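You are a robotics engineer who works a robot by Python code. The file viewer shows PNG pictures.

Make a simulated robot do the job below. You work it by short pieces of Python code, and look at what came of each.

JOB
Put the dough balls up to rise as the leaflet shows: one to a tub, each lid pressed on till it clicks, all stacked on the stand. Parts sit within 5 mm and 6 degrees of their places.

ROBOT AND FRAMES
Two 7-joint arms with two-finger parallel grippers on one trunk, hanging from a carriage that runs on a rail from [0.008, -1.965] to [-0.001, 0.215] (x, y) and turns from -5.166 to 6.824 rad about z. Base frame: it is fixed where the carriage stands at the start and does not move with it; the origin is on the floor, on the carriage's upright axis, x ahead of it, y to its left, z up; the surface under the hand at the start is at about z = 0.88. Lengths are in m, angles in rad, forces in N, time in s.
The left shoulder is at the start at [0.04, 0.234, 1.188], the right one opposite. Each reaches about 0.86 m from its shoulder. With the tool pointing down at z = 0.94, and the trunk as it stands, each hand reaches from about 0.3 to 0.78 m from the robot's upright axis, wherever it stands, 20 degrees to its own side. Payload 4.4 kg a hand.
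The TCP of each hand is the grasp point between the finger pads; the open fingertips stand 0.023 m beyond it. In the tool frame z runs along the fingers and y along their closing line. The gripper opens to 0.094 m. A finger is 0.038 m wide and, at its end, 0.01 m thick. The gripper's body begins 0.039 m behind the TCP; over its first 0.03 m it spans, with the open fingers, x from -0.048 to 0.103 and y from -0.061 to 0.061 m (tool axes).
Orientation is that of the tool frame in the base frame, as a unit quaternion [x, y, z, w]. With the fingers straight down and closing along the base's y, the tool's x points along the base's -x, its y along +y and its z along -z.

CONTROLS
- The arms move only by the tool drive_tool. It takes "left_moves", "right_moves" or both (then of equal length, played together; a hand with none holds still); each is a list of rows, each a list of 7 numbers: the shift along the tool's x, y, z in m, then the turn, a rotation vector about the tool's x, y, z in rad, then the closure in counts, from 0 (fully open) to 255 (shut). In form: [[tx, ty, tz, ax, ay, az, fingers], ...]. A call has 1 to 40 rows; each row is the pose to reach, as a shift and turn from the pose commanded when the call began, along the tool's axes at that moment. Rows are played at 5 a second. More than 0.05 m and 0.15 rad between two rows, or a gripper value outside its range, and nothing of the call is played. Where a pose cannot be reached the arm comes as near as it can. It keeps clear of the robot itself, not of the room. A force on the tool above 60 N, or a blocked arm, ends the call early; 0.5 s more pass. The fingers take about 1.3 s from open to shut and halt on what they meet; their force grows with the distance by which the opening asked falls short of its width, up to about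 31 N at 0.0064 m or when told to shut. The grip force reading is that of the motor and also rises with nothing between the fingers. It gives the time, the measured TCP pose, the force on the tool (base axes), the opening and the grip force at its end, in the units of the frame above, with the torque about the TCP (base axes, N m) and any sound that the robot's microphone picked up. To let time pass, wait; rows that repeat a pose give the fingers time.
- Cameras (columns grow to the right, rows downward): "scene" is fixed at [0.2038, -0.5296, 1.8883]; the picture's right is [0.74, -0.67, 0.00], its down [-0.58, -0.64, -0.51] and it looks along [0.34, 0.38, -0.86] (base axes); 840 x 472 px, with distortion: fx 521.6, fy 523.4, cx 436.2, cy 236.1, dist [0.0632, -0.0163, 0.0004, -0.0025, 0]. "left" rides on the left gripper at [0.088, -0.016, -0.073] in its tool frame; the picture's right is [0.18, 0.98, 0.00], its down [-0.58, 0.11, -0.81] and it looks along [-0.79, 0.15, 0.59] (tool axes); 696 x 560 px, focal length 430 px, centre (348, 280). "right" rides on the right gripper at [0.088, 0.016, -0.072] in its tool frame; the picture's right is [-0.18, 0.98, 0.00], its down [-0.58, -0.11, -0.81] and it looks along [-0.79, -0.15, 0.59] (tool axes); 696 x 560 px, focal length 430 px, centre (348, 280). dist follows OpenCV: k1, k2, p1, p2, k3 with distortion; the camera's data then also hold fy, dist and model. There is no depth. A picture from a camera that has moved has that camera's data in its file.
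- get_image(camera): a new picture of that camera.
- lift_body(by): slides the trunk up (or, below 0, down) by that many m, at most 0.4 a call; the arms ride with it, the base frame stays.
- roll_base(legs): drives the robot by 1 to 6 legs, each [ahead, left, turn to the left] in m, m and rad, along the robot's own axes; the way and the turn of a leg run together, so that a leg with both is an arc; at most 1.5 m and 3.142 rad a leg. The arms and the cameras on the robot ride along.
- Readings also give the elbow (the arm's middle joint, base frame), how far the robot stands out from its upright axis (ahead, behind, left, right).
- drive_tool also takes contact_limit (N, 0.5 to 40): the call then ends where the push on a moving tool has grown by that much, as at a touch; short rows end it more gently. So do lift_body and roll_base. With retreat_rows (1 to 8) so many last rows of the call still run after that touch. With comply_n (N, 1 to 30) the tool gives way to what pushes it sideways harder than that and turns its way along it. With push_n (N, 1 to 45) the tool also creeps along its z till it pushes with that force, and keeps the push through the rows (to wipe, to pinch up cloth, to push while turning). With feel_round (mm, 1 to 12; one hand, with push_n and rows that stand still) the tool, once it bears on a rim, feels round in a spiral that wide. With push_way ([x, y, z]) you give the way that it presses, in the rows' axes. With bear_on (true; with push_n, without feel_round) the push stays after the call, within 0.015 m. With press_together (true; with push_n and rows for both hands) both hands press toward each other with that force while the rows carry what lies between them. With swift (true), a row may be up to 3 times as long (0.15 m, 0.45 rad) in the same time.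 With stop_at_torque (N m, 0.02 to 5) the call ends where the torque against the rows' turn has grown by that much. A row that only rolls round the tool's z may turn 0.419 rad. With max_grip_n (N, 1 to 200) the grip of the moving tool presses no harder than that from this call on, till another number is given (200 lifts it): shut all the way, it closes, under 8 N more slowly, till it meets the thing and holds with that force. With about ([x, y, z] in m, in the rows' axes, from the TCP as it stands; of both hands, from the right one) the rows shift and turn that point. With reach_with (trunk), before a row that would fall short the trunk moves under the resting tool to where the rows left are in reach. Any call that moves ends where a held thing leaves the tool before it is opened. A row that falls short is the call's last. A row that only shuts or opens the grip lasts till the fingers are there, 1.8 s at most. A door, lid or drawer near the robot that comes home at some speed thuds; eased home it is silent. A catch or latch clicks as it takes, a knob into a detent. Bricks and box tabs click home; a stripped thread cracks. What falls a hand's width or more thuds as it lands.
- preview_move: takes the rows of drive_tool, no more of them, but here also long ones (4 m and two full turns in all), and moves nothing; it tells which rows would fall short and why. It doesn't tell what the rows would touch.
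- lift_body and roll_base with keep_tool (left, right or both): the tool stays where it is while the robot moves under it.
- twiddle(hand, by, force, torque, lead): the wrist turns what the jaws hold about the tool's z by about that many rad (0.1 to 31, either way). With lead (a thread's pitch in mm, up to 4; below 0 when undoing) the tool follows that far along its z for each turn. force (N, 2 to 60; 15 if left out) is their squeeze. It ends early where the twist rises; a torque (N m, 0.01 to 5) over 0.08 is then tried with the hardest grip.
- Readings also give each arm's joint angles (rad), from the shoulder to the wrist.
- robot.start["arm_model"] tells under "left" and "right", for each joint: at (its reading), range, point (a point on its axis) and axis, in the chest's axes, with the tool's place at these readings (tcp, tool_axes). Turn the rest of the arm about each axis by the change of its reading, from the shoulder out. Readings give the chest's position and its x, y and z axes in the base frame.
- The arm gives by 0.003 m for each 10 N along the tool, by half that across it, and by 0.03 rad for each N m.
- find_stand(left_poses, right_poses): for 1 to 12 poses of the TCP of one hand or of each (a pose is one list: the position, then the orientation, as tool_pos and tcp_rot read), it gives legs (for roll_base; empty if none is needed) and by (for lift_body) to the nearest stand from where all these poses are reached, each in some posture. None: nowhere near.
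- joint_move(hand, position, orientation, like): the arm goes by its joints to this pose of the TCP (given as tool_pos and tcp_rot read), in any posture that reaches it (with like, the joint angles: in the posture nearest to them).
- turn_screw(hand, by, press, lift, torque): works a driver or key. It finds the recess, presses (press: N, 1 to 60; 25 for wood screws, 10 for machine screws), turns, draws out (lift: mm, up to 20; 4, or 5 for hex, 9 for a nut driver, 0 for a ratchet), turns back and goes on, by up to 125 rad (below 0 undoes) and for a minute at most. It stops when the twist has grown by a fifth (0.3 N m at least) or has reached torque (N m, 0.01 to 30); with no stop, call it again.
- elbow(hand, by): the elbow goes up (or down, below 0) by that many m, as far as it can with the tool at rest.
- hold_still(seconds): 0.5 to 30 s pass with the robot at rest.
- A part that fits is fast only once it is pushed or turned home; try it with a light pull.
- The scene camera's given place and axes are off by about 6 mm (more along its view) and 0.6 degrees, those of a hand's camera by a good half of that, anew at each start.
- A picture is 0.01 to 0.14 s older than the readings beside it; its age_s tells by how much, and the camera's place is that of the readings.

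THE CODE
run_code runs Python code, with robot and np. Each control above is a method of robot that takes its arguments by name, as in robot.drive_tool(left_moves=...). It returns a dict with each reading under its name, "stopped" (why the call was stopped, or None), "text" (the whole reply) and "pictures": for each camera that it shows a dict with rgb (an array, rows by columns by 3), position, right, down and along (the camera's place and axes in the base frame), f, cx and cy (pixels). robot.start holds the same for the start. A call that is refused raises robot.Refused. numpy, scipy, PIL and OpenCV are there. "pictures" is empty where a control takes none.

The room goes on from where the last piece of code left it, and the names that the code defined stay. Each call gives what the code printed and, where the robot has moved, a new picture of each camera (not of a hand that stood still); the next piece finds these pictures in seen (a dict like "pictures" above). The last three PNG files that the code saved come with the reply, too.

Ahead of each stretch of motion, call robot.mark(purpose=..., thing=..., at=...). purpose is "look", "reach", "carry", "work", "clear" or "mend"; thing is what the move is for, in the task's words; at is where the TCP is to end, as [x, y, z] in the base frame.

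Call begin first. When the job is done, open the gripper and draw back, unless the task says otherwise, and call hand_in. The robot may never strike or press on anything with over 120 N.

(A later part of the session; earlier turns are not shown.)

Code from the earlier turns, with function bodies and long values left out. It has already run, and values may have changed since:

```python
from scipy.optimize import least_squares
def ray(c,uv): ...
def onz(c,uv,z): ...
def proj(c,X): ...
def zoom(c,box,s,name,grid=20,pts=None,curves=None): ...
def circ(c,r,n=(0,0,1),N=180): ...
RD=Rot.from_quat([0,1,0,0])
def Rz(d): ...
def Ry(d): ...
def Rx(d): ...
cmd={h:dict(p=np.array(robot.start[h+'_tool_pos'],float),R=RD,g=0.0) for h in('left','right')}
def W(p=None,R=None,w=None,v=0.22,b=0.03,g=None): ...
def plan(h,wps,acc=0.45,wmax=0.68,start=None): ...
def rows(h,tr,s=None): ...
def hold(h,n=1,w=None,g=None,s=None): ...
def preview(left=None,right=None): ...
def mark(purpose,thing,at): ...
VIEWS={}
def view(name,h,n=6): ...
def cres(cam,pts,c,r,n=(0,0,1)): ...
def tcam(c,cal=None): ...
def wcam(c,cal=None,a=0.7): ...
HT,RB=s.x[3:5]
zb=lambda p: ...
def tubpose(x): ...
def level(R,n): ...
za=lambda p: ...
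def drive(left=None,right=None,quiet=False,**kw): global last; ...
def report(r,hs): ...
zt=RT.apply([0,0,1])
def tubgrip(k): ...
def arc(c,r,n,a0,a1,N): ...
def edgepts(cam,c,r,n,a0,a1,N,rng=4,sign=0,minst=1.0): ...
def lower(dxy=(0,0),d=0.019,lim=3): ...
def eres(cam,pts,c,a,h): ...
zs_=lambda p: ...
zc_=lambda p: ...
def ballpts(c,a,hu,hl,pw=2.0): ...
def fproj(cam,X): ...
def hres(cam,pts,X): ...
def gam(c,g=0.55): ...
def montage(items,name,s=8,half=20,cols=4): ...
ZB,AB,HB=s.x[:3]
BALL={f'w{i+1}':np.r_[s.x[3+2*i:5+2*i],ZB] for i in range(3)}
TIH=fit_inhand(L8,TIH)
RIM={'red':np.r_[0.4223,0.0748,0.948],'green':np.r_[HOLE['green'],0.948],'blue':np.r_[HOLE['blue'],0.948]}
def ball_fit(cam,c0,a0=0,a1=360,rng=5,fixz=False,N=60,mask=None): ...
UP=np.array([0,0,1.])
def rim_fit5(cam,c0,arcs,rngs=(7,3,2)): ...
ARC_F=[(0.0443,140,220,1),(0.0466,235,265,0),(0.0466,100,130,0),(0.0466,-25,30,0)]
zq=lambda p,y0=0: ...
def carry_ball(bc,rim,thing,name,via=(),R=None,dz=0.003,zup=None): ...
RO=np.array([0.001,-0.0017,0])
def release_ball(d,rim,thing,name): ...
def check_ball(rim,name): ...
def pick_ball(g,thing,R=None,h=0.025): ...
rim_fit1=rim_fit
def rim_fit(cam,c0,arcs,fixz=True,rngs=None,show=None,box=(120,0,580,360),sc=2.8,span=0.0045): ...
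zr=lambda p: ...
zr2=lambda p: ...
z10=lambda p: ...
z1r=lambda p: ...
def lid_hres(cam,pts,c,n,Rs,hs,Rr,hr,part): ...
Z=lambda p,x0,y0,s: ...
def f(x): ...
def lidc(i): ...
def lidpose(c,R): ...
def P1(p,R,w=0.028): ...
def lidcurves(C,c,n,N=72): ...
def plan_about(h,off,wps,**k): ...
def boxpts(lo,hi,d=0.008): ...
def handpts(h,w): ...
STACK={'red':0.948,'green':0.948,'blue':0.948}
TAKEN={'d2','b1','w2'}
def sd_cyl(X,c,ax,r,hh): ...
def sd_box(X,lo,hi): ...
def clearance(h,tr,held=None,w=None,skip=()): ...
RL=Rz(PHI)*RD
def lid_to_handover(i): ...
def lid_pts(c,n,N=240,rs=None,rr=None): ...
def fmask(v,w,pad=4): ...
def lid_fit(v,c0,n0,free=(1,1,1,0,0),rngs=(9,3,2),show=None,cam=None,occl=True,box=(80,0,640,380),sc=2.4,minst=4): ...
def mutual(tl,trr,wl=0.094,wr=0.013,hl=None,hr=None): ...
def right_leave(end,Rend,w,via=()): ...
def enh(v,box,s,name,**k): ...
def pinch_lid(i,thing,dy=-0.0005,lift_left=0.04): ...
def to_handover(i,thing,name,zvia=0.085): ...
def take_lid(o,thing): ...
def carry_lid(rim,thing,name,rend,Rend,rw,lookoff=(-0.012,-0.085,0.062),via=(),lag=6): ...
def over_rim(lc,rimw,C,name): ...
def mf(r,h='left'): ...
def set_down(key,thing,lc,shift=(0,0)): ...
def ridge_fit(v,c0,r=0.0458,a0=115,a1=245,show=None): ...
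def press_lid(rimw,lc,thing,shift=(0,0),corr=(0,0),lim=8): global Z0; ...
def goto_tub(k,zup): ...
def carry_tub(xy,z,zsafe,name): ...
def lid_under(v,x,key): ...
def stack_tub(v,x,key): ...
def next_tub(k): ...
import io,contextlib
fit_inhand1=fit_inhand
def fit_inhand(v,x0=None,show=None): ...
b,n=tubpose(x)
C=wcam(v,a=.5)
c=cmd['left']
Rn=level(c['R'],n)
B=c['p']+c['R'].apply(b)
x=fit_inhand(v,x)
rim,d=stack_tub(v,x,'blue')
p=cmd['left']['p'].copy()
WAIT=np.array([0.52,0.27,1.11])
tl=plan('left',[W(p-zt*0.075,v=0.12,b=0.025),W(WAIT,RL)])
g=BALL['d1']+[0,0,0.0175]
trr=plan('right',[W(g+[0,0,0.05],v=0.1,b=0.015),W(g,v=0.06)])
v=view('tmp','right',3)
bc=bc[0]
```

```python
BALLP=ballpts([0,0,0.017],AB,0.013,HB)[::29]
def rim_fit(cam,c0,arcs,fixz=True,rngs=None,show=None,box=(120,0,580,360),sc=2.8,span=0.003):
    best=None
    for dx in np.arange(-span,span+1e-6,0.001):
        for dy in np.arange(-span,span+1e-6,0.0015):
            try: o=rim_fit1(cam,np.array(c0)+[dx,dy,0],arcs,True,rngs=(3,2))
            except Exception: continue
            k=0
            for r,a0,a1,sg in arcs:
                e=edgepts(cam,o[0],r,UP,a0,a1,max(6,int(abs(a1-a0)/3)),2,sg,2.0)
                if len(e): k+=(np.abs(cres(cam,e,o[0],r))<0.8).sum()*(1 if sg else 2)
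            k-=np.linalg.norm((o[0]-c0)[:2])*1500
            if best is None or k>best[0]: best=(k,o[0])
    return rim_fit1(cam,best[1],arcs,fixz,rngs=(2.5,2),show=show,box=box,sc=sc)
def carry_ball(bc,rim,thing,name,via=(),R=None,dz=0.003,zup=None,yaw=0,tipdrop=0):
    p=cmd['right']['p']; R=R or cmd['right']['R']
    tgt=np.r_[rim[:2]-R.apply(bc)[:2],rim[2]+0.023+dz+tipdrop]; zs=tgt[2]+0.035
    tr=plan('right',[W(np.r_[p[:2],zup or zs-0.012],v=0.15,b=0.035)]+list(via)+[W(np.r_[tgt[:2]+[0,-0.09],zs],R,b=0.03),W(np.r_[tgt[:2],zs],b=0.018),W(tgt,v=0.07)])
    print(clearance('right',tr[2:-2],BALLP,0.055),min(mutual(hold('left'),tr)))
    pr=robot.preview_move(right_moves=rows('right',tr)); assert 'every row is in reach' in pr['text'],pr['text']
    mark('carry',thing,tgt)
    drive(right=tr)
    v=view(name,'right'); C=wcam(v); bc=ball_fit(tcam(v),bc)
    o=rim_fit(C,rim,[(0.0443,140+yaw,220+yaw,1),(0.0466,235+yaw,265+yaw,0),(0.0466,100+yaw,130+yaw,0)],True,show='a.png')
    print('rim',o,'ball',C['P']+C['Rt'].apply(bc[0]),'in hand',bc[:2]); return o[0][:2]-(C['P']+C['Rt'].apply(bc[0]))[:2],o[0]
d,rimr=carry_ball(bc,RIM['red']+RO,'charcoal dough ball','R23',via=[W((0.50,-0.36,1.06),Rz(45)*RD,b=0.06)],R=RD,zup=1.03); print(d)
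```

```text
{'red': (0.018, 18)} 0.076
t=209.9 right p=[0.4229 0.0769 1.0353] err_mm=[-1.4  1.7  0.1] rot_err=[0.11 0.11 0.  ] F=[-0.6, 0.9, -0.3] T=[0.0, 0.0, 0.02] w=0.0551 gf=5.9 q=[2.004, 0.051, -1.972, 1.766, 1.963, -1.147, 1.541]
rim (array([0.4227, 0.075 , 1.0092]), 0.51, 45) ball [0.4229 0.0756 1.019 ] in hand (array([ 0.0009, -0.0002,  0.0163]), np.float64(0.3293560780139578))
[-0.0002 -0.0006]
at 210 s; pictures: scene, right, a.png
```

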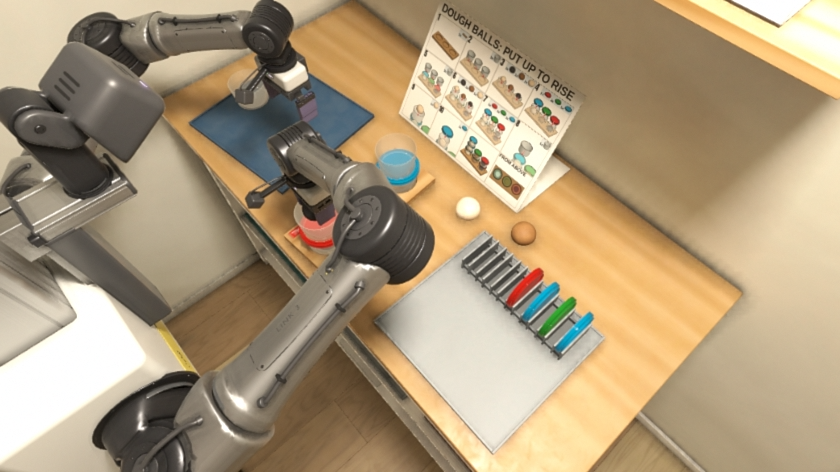

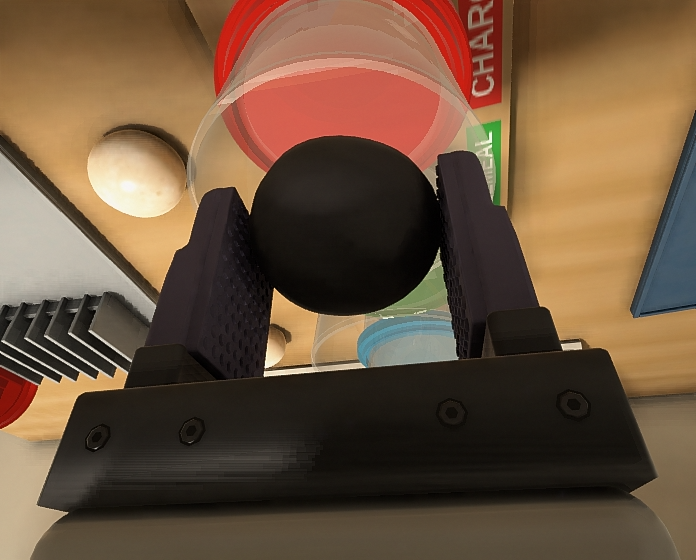

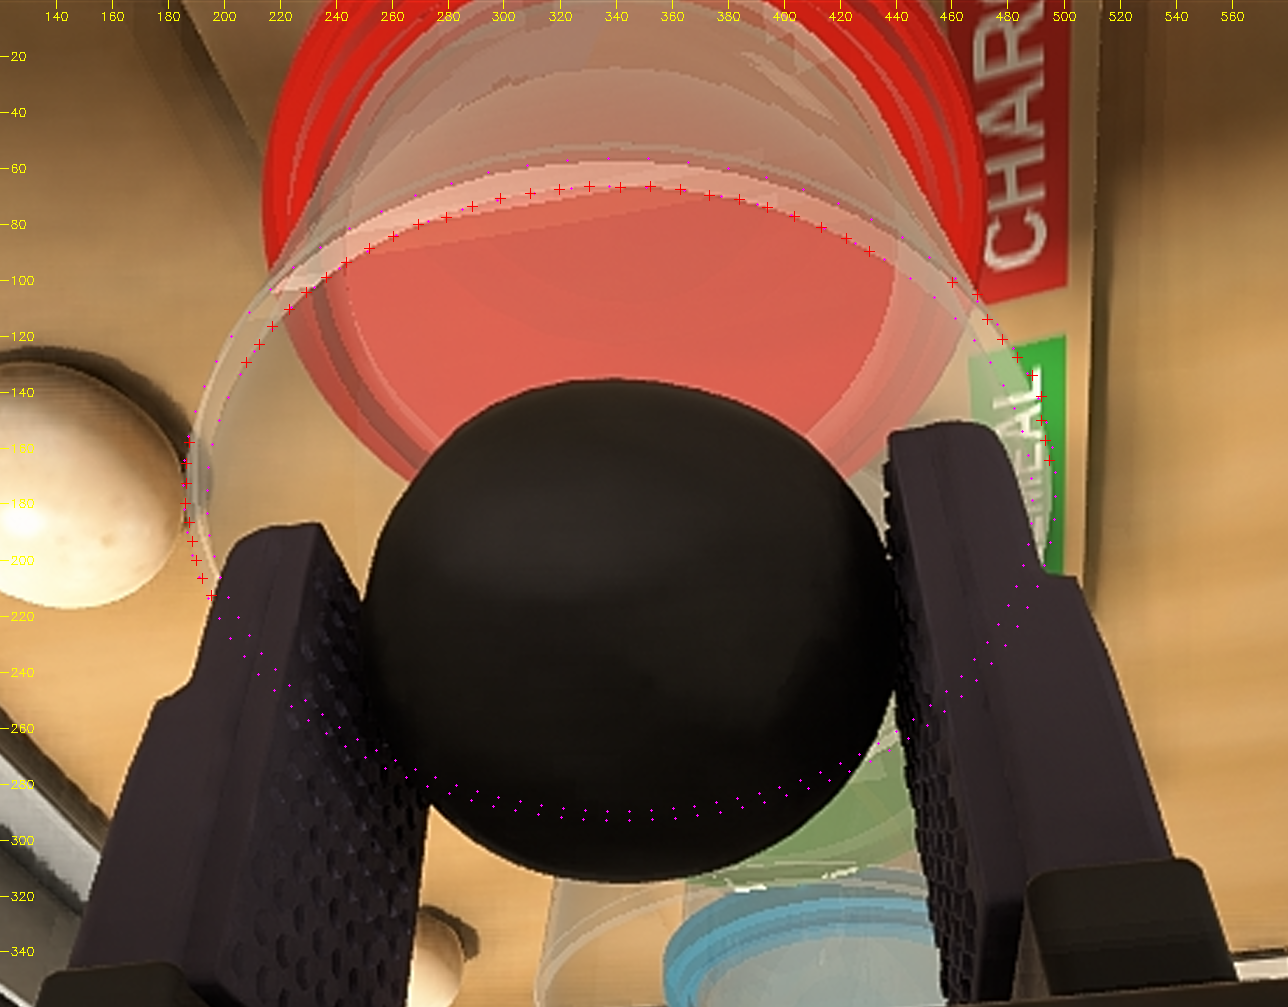

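```python
def check_ball(rim,name):
    v=view(name,'right'); C=wcam(v)
    o2=rim_fit(C,rim,ARC_F,False,span=0.002); best=None
    for dx in (-0.008,-0.004,0,0.004,0.008):
        for dy in (-0.006,0,0.006):
            try: o=ball_fit(C,o2[0]+[dx,dy,-0.043],185,355,rng=6,fixz=True)
            except Exception: continue
            sc=(np.abs(eres(C,o[2],o[0],AB,HB))<1).sum()
            if best is None or sc>best[0]: best=(sc,o)
    o=best[1]; print('rim',o2,'ball',o[:2],'ball-tub mm',np.round((o[0]-o2[0])[:2]*1e3,1))
    zoom(gam(v,.8),(120,0,580,380),2.8,'a.png',curves=[proj(C,circ(o2[0],0.0466,N=90))],pts=o[2]); return o2[0],o[0]
tc,bcw=release_ball(d,rimr,'charcoal dough ball','R24')
# plan the far wholemeal ball
RB2=Ry(-12)*RD; z2_=RB2.apply([0,0,1]); g2=BALL['b2']+[0,0,-0.0045]-z2_*0.023; print(g2)
p=cmd['right']['p']
tr=plan('right',[W(p+[0,-0.003,0.025],v=0.1,b=0.015),W((0.56,-0.10,1.07),b=0.06),W(g2+[-0.02,0,0.085],RB2,b=0.02),W(g2+[-0.008,0,0.05],w=0.074,v=0.12),W(g2,v=0.06)])
print(clearance('right',tr[2:])); preview(right=tr)
```

```text
t=210.9 right p=[0.4229 0.0769 1.0355] err_mm=[-1.4  1.7  0.3] rot_err=[0.23 0.11 0.  ] F=[-0.1, 0.7, -0.2] T=[-0.01, 0.0, -0.02] w=0.0783 gf=0.0 q=[2.004, 0.051, -1.972, 1.766, 1.963, -1.147, 1.541]
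rim (array([0.4225, 0.0743, 1.0088]), 0.35, 42) ball (array([0.4239, 0.0756, 0.9658]), np.float64(0.2758718047467249)) ball-tub mm [1.3 1.3]
[ 0.7501 -0.2038  0.9103]
{'leaflet': (-0.002, 16), 'table': (0.004, 16), 'b2': (0.009, 16), 'rack': (0.014, 16)}
19 rows: every row is in reach
at 211 s; pictures: scene, right, a.png
```

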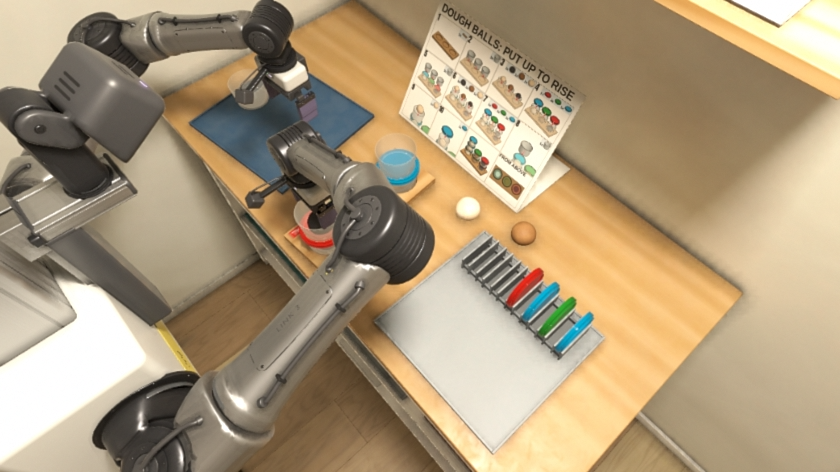

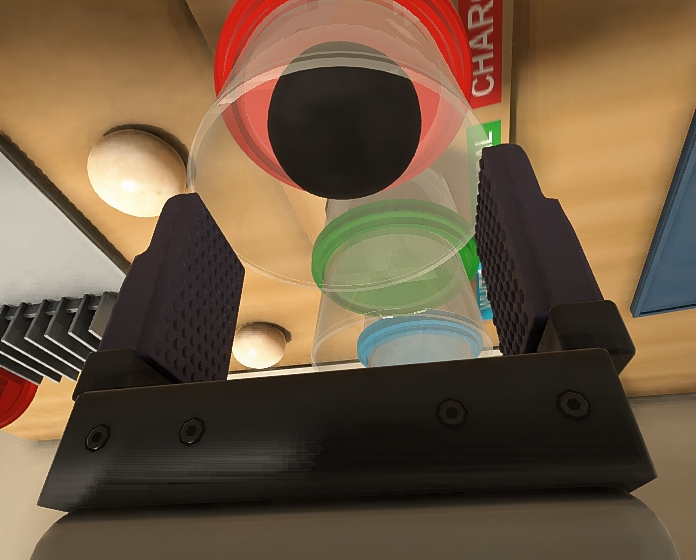

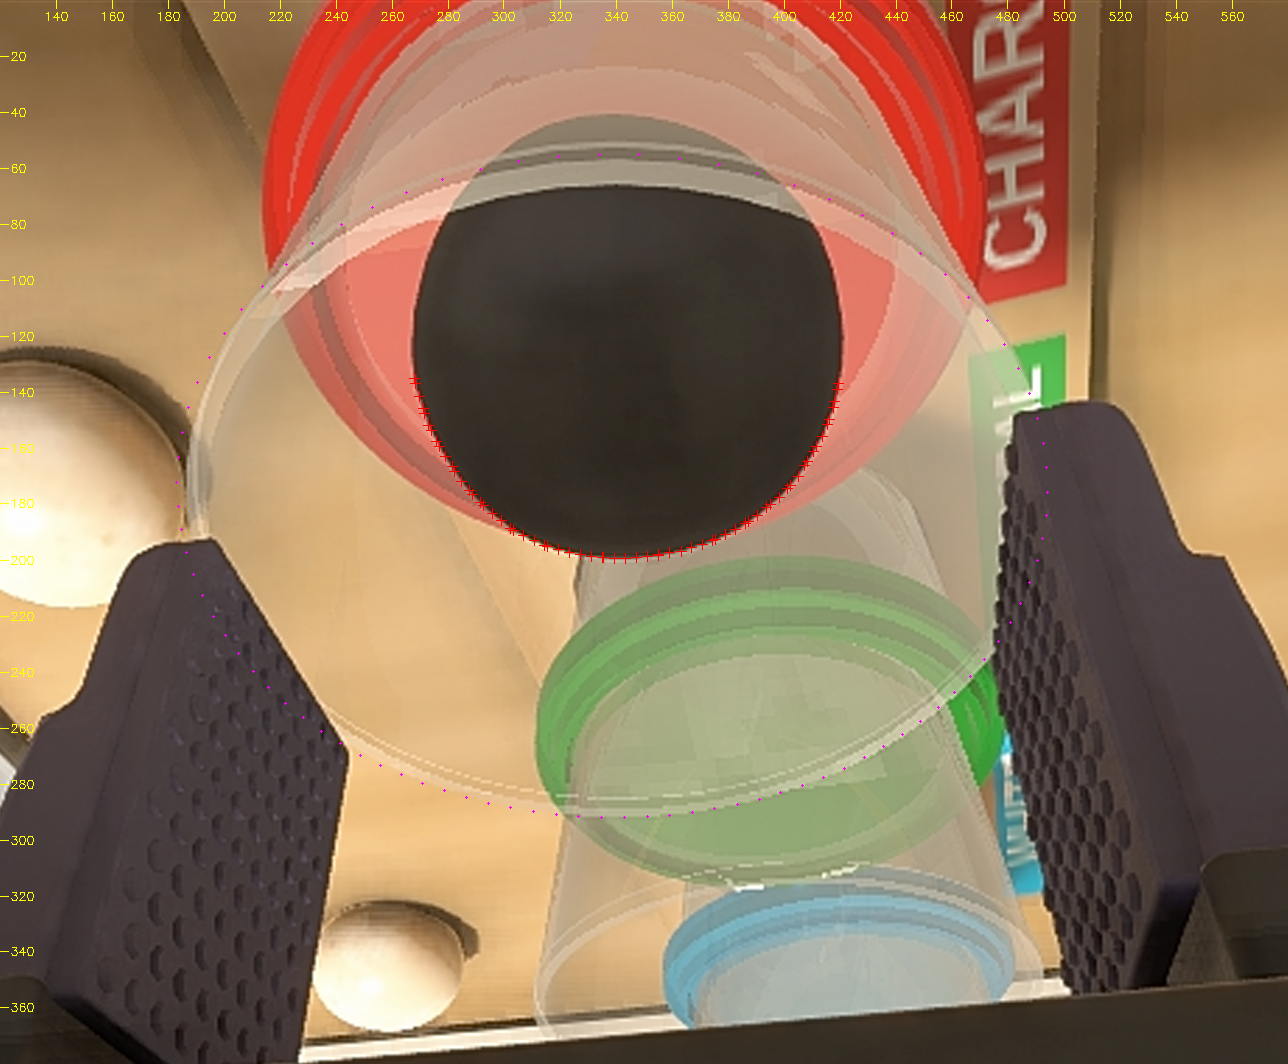

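```python
print(cmd)
v=view('s','scene')
```

```text
{'left': {'p': array([0.52, 0.27, 1.11]), 'R': Rotation.from_matrix(array([[-0.9962, -0.0872,  0.    ],
                            [-0.0872,  0.9962,  0.    ],
                            [-0.    , -0.    , -1.    ]])), 'g': 0}, 'right': {'p': array([0.4243, 0.0752, 1.0352]), 'R': Rotation.from_matrix(array([[-1.,  0.,  0.],
                            [ 0.,  1.,  0.],
                            [ 0.,  0., -1.]])), 'g': 43.404255319148945}}
at 211 s; pictures: none, as the robot has not moved
```

```python
RB2=Ry(-12)*RD; g2=np.array([0.7501,-0.2038,0.9103]); p=cmd['right']['p']
tr=plan('right',[W(p+[0,-0.003,0.025],v=0.12,b=0.012),W((0.56,-0.10,1.07),b=0.05),W(g2+[-0.02,0,0.085],RB2,b=0.02),W(g2+[-0.008,0,0.05],w=0.074,v=0.12)])
print(len(tr),clearance('right',tr[1:]),min(mutual(hold('left'),tr,wr=0.078)))
pr=robot.preview_move(right_moves=rows('right',tr+plan('right',[W(g2,v=0.06)],start=tr[-1]))); print(pr['text'])
assert 'every row is in reach' in pr['text']
mark('reach','wholemeal dough ball',g2)
drive(right=tr)
v=view('b2a','right'); o=ball_fit(wcam(v),BALL['b2'],rng=6,fixz=True); print(o[:2],ball_fit(wcam(v),o[0],rng=4)[:2])
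zoom(v,(150,0,600,400),2.2,'a.png',pts=o[2])
```

```text
14 {'leaflet': (0.006, 12), 'red': (0.029, 0)} 0.081
every row is in reach
t=214.6 right p=[ 0.7418 -0.2027  0.9609] err_mm=[-0.3  1.1  0.6] rot_err=[-0.01  0.07  0.11] F=[1.0, 0.2, 0.0] T=[0.04, 0.02, -0.01] w=0.0783 gf=0.0 q=[1.648, 0.284, -2.028, 0.791, 1.841, -1.134, 0.473]
(array([ 0.757 , -0.205 ,  0.8923]), np.float64(0.8075524012847202)) (array([ 0.7587, -0.2045,  0.8918]), np.float64(0.4135504288453223))
at 215 s; pictures: scene, right, a.png
```

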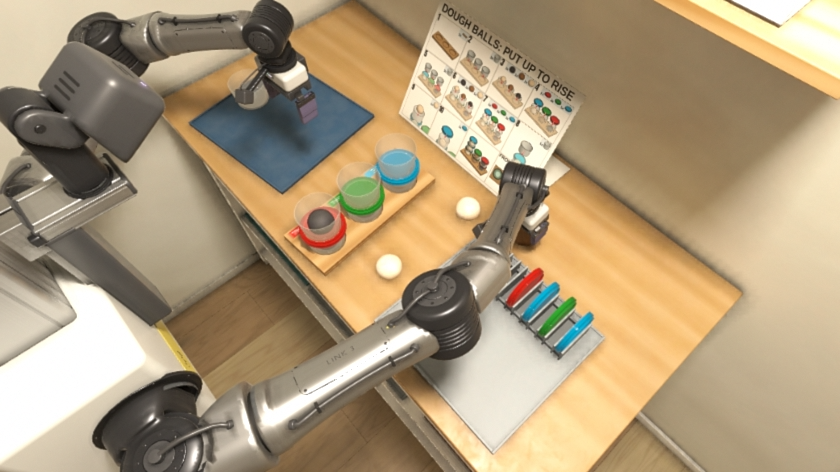

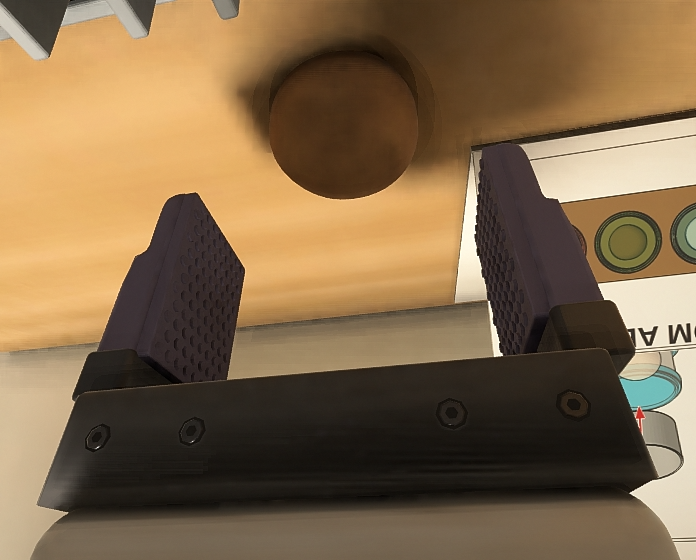

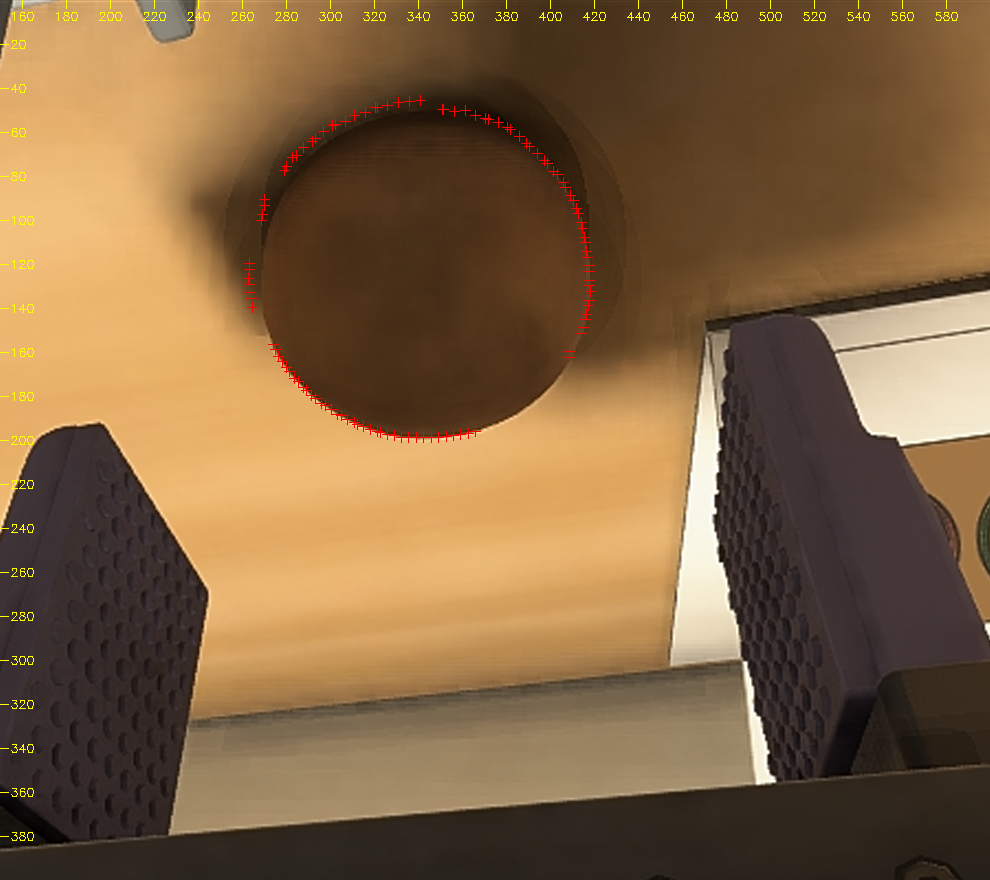

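```python
C=wcam(v)
for a0,a1 in ((0,180),(10,170),(-30,200)):
    try: print(a0,a1,ball_fit(C,[0.7575,-0.2035,0.892],a0,a1,rng=3,fixz=True)[:2])
    except Exception as e: print(e)
zoom(gam(v,.6),(240,20,500,220),4,'a.png')
```

```text
0 180 (array([ 0.7584, -0.2036,  0.892 ]), np.float64(0.3906375867758832))
10 170 (array([ 0.7584, -0.2036,  0.892 ]), np.float64(0.40596248595297796))
-30 200 (array([ 0.7586, -0.2042,  0.892 ]), np.float64(1.0271969153409448))
at 215 s; pictures: a.png
```

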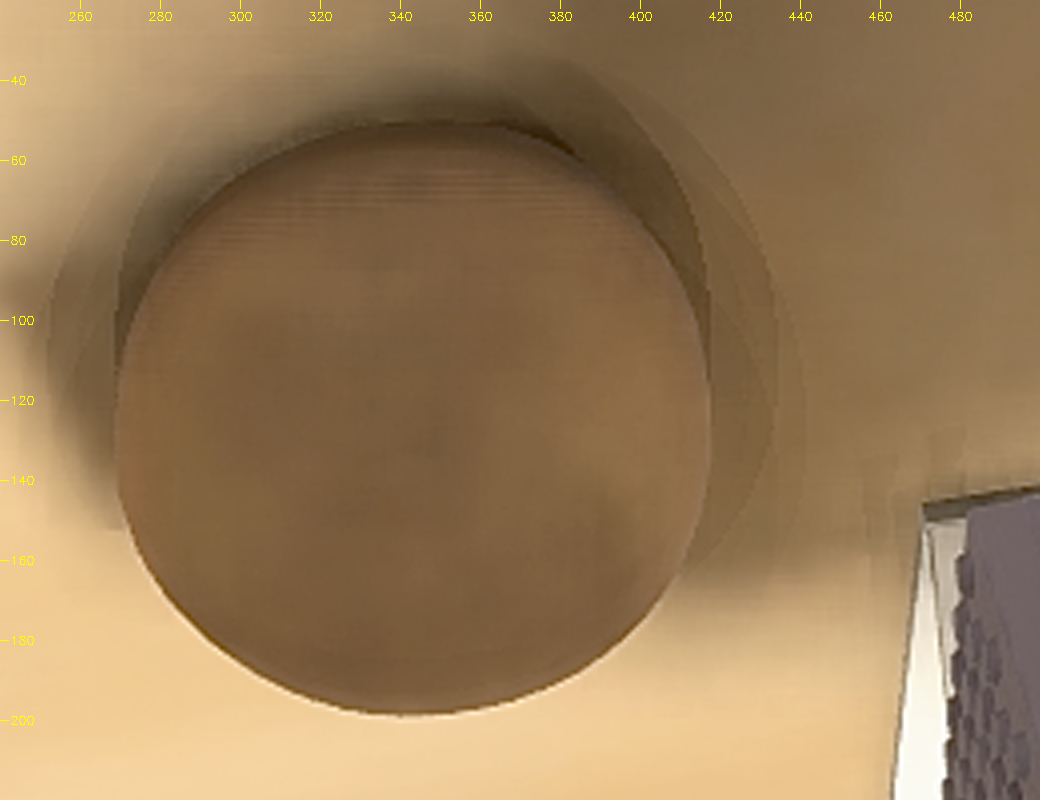

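```python
pts=np.array([(1040,0)]*0+[(115,430),(135,325),(200,215),(290,150),(420,121),(540,138),(620,195),(690,300),(711,420),(690,545),(620,645),(520,700),(410,716),(300,695),(200,630),(140,545)])/4+[240,20]-0.5+0.125
s=least_squares(lambda x:eres(C,pts,x,AB,HB),[0.758,-0.2035,0.892],x_scale=.01); print(s.x,np.round(s.fun,1))
s2=least_squares(lambda x:eres(C,pts,np.r_[x,0.8923],AB,HB),[0.758,-0.2035],x_scale=.01); print(s2.x,np.round(s2.fun,1))
print('leaflet corner',onz(C,[470.5,146],0.8795),onz(C,[690,112],0.8795))
Lc=onz(C,[470.5,146],0.8795)
d=ray(C,np.array([[455,303.]]))[0]; o=np.array(C['position']); t=(Lc[1]-o[1])/d[1]; print('edge up',o+d*t)
```

```text
[ 0.7591 -0.2042  0.8913] [-0.5 -1.4 -0.4  0.2  0.5  2.2  0.5 -1.3 -2.4 -0.2  1.3  0.6  0.1  0.3  0.3  0.2]
[ 0.7583 -0.2041] [-1.1 -1.8 -0.7 -0.1  0.2  1.9  0.1 -1.8 -3.  -1.   0.5 -0.2 -0.7 -0.5 -0.4 -0.5]
leaflet corner [ 0.7933 -0.1527  0.8795] [ 0.7934 -0.0635  0.8795]
edge up [ 0.971  -0.1527  0.8872]
at 215 s; pictures: none, as the robot has not moved
```

```python
g2=np.array([0.7535,-0.2046,0.9103])
tr=plan('right',[W(g2+[-0.003,0,0.022],v=0.09,b=0.01),W(g2,v=0.06)])
pr=robot.preview_move(right_moves=rows('right',tr)); print(pr['text'],clearance('right',tr,skip=('b2',))); assert 'every row is in reach' in pr['text']
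mark('reach','wholemeal dough ball',g2)
drive(right=tr)
drive(right=hold('right',1,g=255),max_grip_n=8); TAKEN.add('b2')
v=view('tmp','right',3); bcf=ball_fit(tcam(v),[0,0,0.018]); print('ball in hand',bcf[:2]); 
zoom(gam(v,.6),(150,0,600,400),2.2,'a.png',pts=bcf[2])
```

```text
every row is in reach {'leaflet': (-0.005, 4), 'table': (0.004, 4), 'rack': (0.014, 4)}
t=216.1 right p=[ 0.7531 -0.2037  0.9097] err_mm=[-0.4  0.9 -0.6] rot_err=[-0.01  0.07  0.11] F=[-0.3, 0.0, 0.9] T=[0.02, 0.04, 0.02] w=0.0736 gf=0.0 q=[1.525, 0.204, -1.988, 0.583, 1.833, -1.108, 0.367]
t=217.8 right p=[ 0.7545 -0.2037  0.9106] err_mm=[1.  0.9 0.3] rot_err=[0.1  0.07 0.13] F=[0.0, -0.2, 0.1] T=[0.02, 0.0, 0.01] w=0.0547 gf=6.3 q=[1.527, 0.206, -1.988, 0.585, 1.833, -1.108, 0.367]
ball in hand (array([-0.0013, -0.0005,  0.0201]), np.float64(0.6629816121762899))
at 218 s; pictures: scene, right, a.png
```

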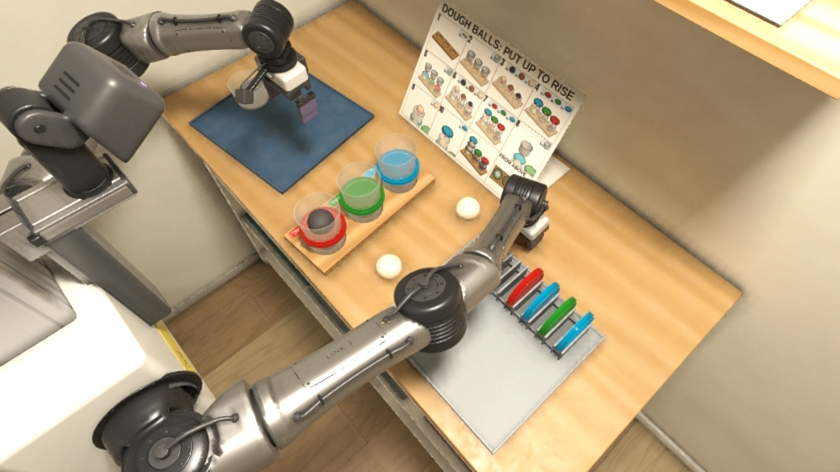

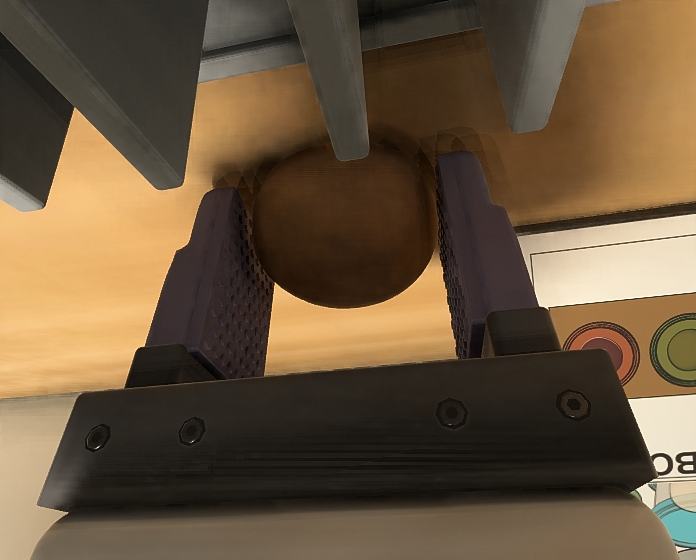

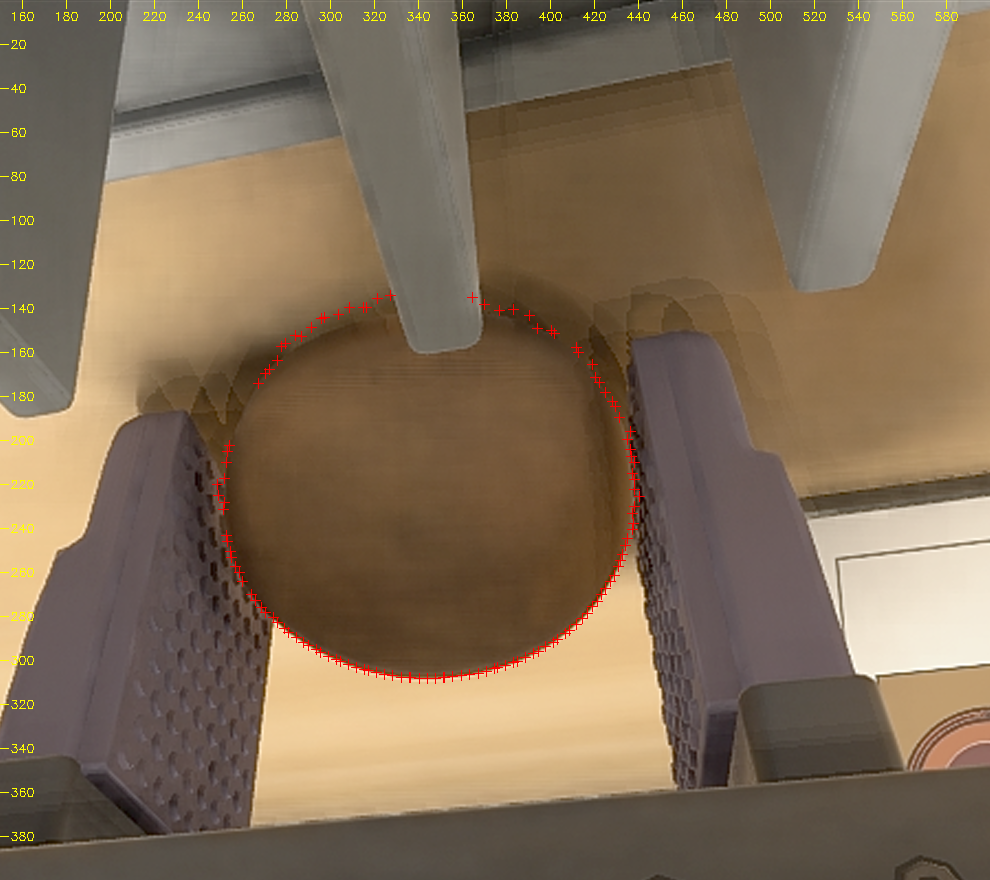

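```python
bc=RB2.inv().apply([0.0038,-0.0003,-0.0183]); print(bc)
d,rimr=carry_ball(bc,RIM['green']+RO,'wholemeal dough ball','gb2',zup=0.995,tipdrop=0.0035)
v=VIEWS['gb2'] if 'VIEWS' in globals() else view('gb2','right')
C=wcam(v); ow=ball_fit(C,C['P']+C['Rt'].apply(bc)); print('world fit',ow[:2],'d',d,rimr[:2]-ow[0][:2])
zoom(gam(v,.7),(120,0,580,380),2.4,'b.png',curves=[proj(C,circ(rimr,0.0466,N=90))],pts=ow[2])
```

```text
[ 0.0001 -0.0003  0.0187]
{'leaflet': (-0.004, 0), 'green': (0.021, 11)} 0.064
t=221.5 right p=[0.5296 0.0846 1.0393] err_mm=[-1.9  1.1  0.6] rot_err=[0.1  0.07 0.13] F=[-0.1, -0.7, -1.1] T=[0.01, 0.02, 0.02] w=0.0547 gf=7.2 q=[1.96, 0.002, -2.016, 1.496, 1.806, -1.148, 1.398]
rim (array([0.536 , 0.083 , 1.0092]), 0.22, 44) ball [0.5379 0.0833 1.019 ] in hand (array([-0.0027, -0.0006,  0.0209]), np.float64(0.565213383579199))
world fit (array([0.5368, 0.0835, 1.02  ]), np.float64(0.4347215023042593)) d [-0.0019 -0.0003] [-0.0009 -0.0005]
at 221 s; pictures: scene, right, a.png, b.png
```

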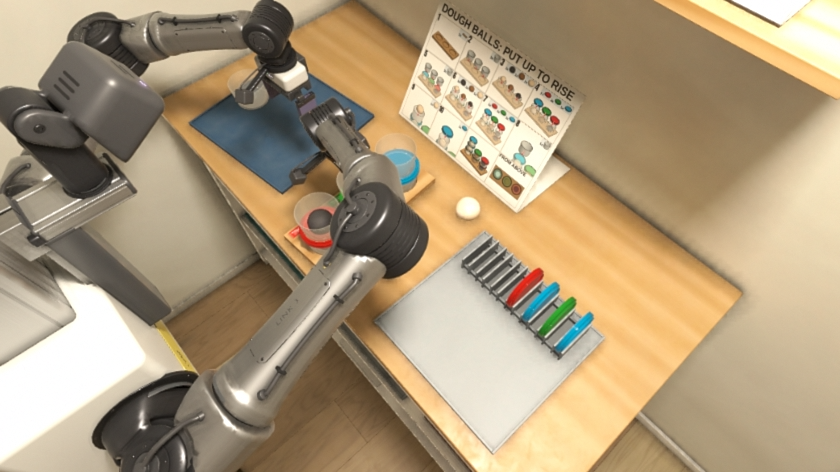

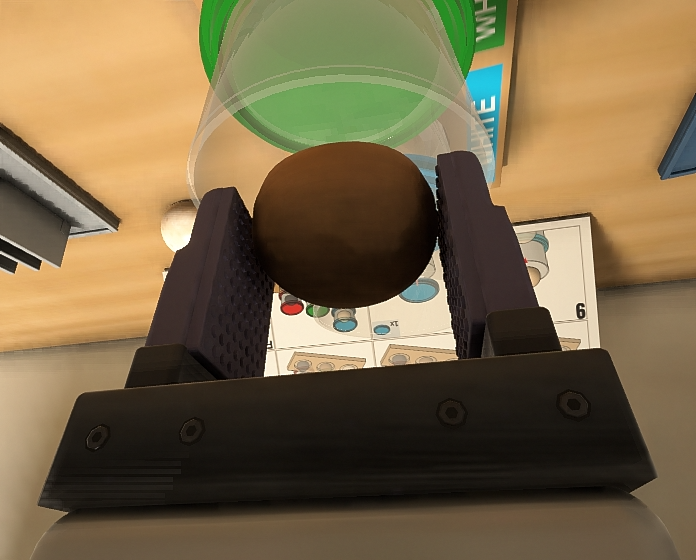

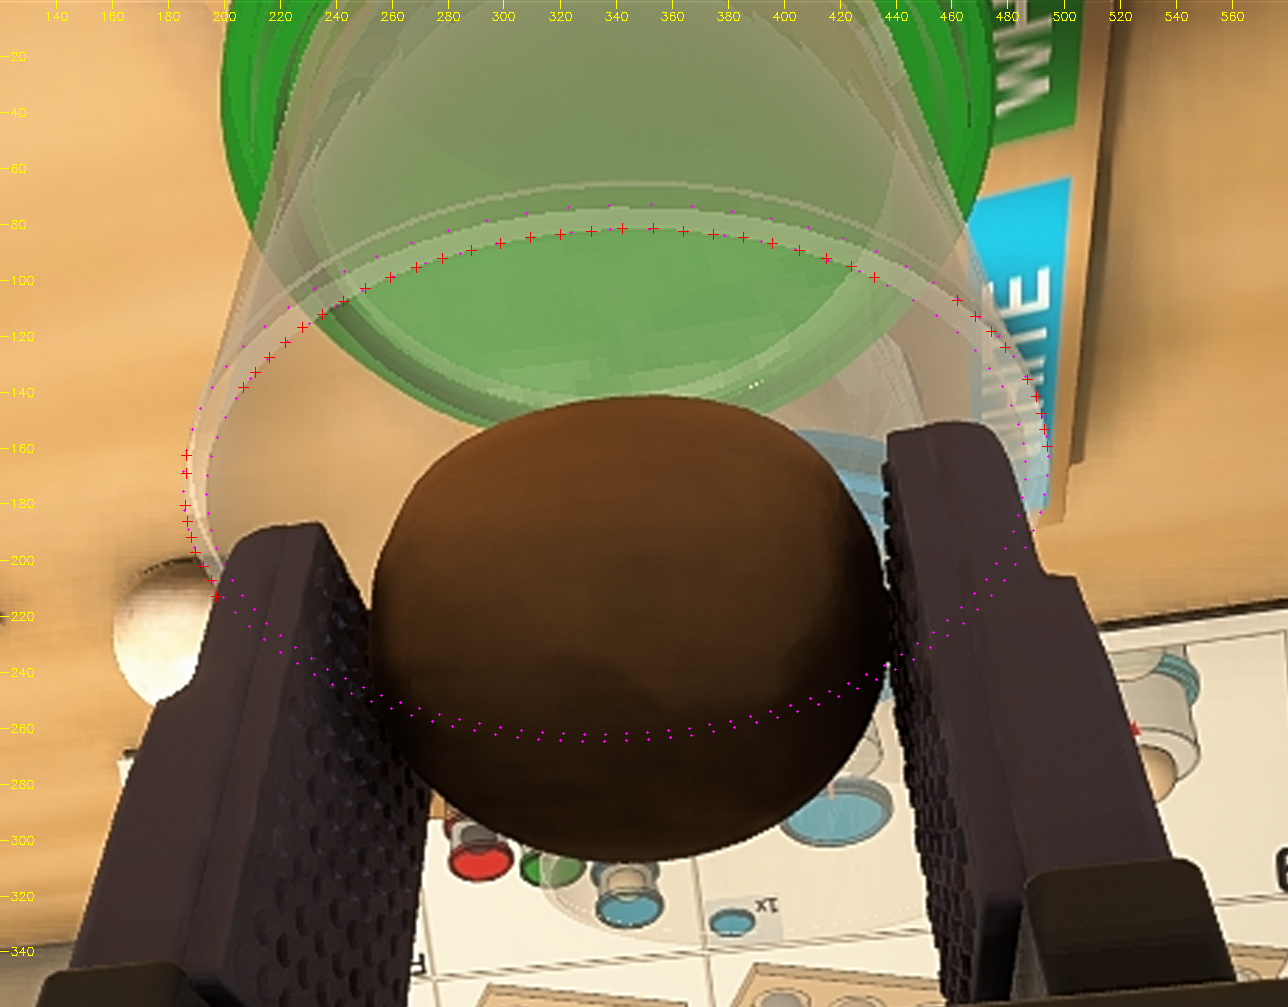

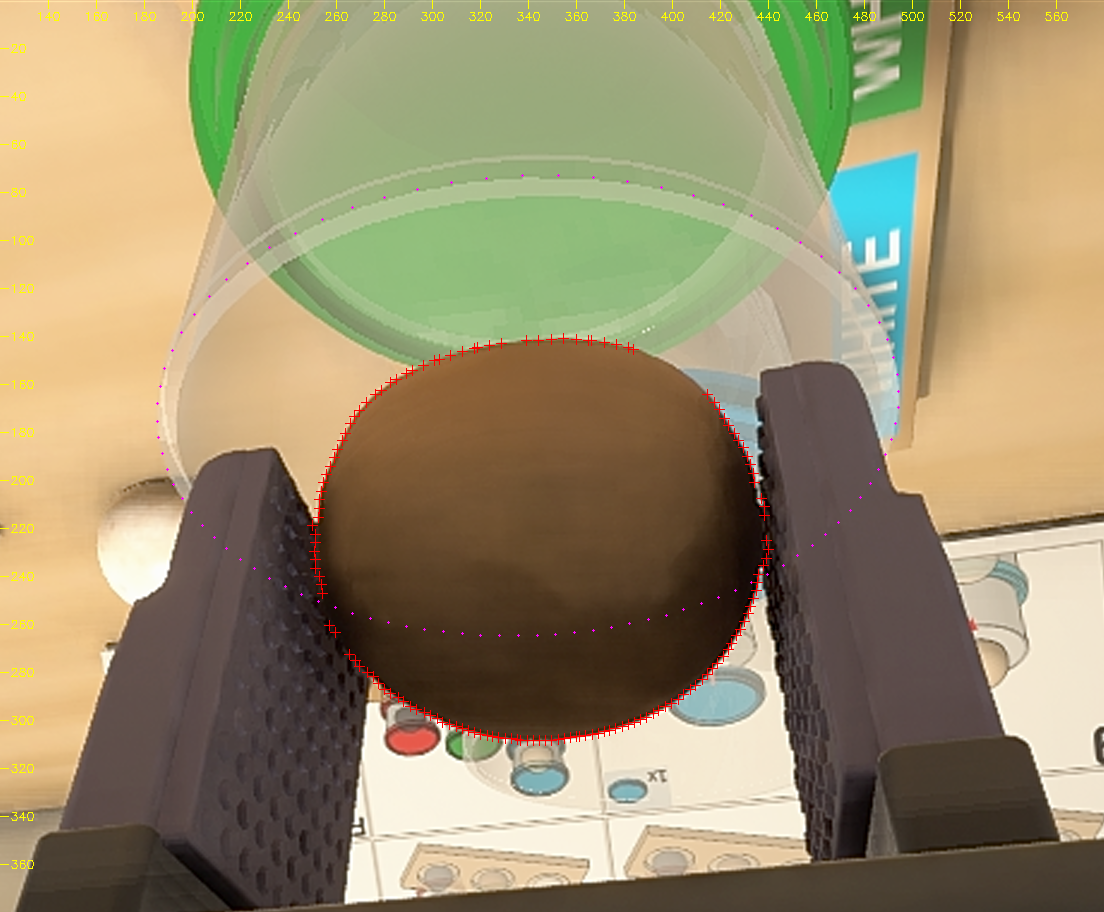

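```python
r_,b_=release_ball(np.zeros(2),rimr,'wholemeal dough ball','gb2r')
```

```text
t=222.4 right p=[0.53   0.0849 1.0394] err_mm=[-1.5  1.4  0.7] rot_err=[0.1  0.07 0.13] F=[-0.2, -1.1, 0.0] T=[0.03, -0.02, -0.01] w=0.078 gf=0.0 q=[1.96, 0.0, -2.016, 1.494, 1.806, -1.148, 1.398]
rim (array([0.5358, 0.0828, 1.009 ]), 0.21, 51) ball (array([0.5381, 0.0834, 0.966 ]), np.float64(0.5130578064361206)) ball-tub mm [2.3 0.6]
at 222 s; pictures: scene, right, a.png
```

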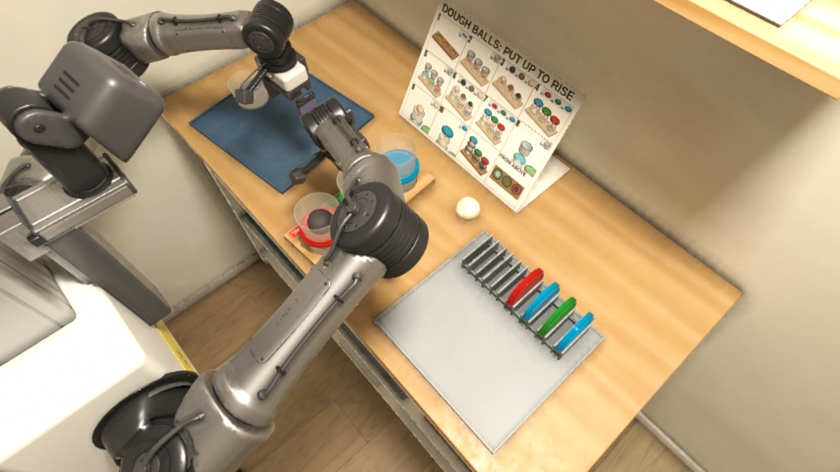

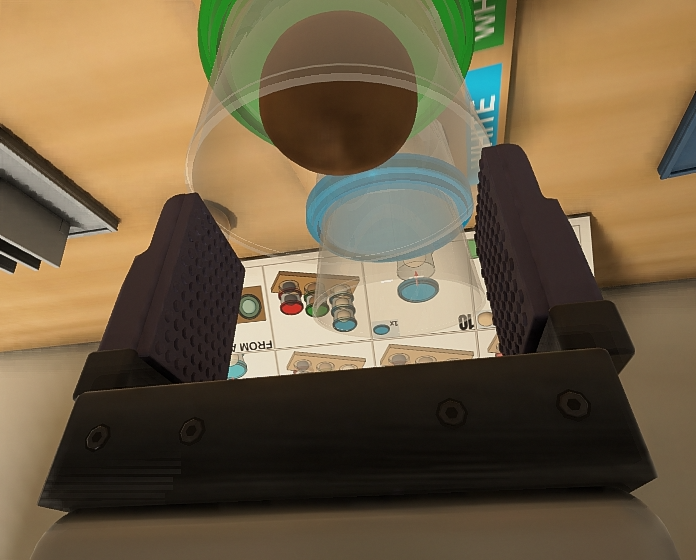

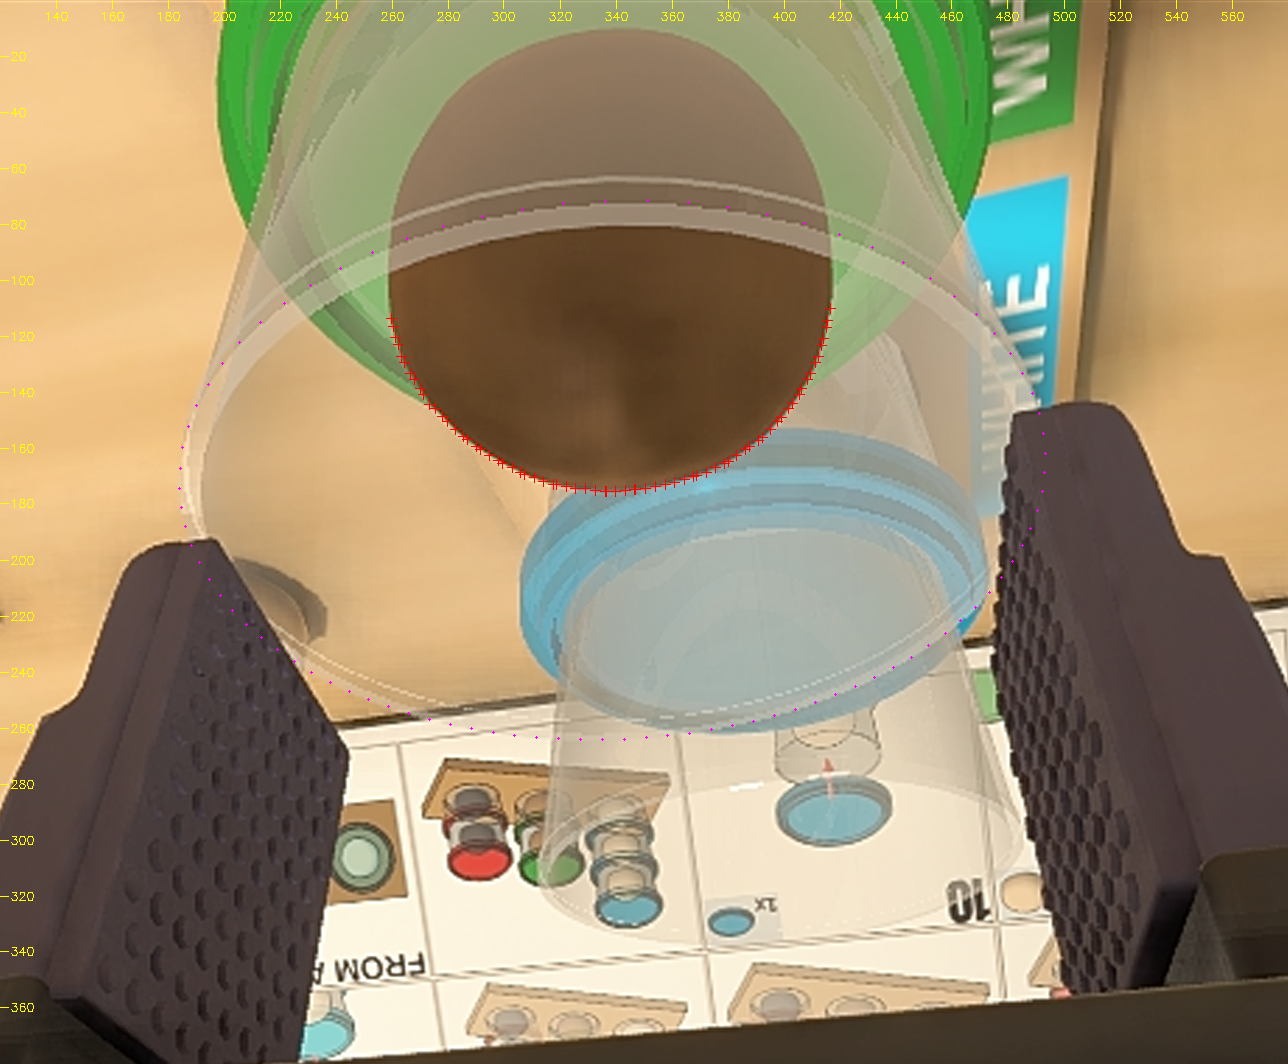

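```python
def Q(p,R,g=40): return dict(p=np.array(p,float),R=R,g=g)
for nm,R in (('RD',RD),('t6',Ry(-6)*RD),('t12',RB2)):
    seq=[Q((0.66,-0.05,1.05),R),Q((0.7104,-0.071,0.96),R),Q((0.7104,-0.071,0.909),R),Q((0.70,-0.071,1.02),R),Q((0.6457,0.0,1.07),R),Q((0.6457,0.0934,1.07),R),Q((0.6457,0.0934,1.035),R),Q((0.6457,0.0934,1.096),R),Q((0.6457,0.0934,1.131),R)]
    print(nm,robot.preview_move(right_moves=rows('right',seq))['text'])
```

```text
RD every row is in reach
t6 every row is in reach
t12 every row is in reach
at 222 s; pictures: scene
```

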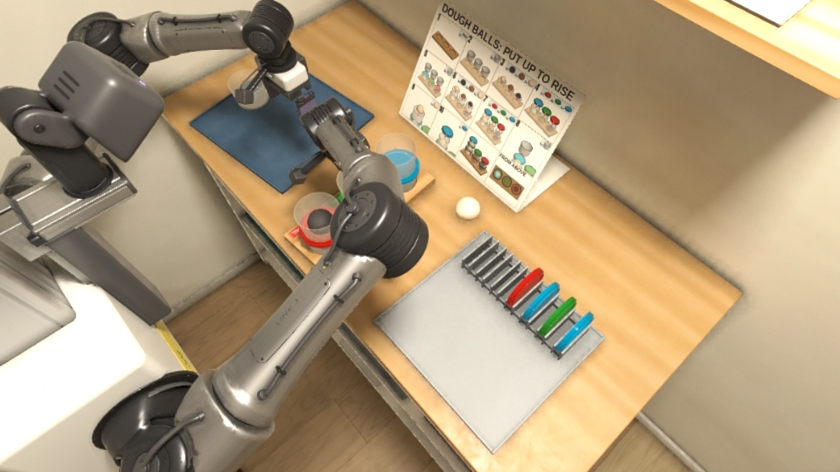

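```python
g3=np.r_[BALL['w3'][:2],0.909]; p=cmd['right']['p']
tr=plan('right',[W(p+[0,-0.003,0.022],v=0.12,b=0.012),W((0.63,-0.045,1.06),b=0.04),W(g3+[-0.004,0,0.09],RD,b=0.025),W(g3+[0,0,0.05],w=0.074,v=0.12)])
print(len(tr),clearance('right',tr[1:]),min(mutual(hold('left'),tr,wr=0.078)))
pr=robot.preview_move(right_moves=rows('right',tr+plan('right',[W(g3,v=0.06)],start=tr[-1]))); print(pr['text'])
assert 'every row is in reach' in pr['text']
mark('reach','white dough ball',g3)
drive(right=tr)
v=view('w3a','right'); o=ball_fit(wcam(v),BALL['w3'],rng=6,fixz=True); print(o[:2],ball_fit(wcam(v),o[0],rng=4)[:2])
zoom(v,(150,0,600,400),2.2,'a.png',pts=o[2])
```

```text
11 {'green': (0.025, 2), 'leaflet': (0.027, 9), 'w3': (0.029, 9)} 0.065
every row is in reach
t=225.2 right p=[ 0.7098 -0.0701  0.9598] err_mm=[-0.6  0.9  0.8] rot_err=[0.11 0.23 0.11] F=[0.1, -0.2, 0.2] T=[0.0, -0.01, -0.01] w=0.0737 gf=0.0 q=[1.593, -0.007, -1.981, 0.546, 1.941, -1.382, 0.511]
(array([ 0.7116, -0.0719,  0.8923]), np.float64(0.6256134727539493)) (array([ 0.7133, -0.0727,  0.8902]), np.float64(0.645155274133153))
at 225 s; pictures: scene, right, a.png
```

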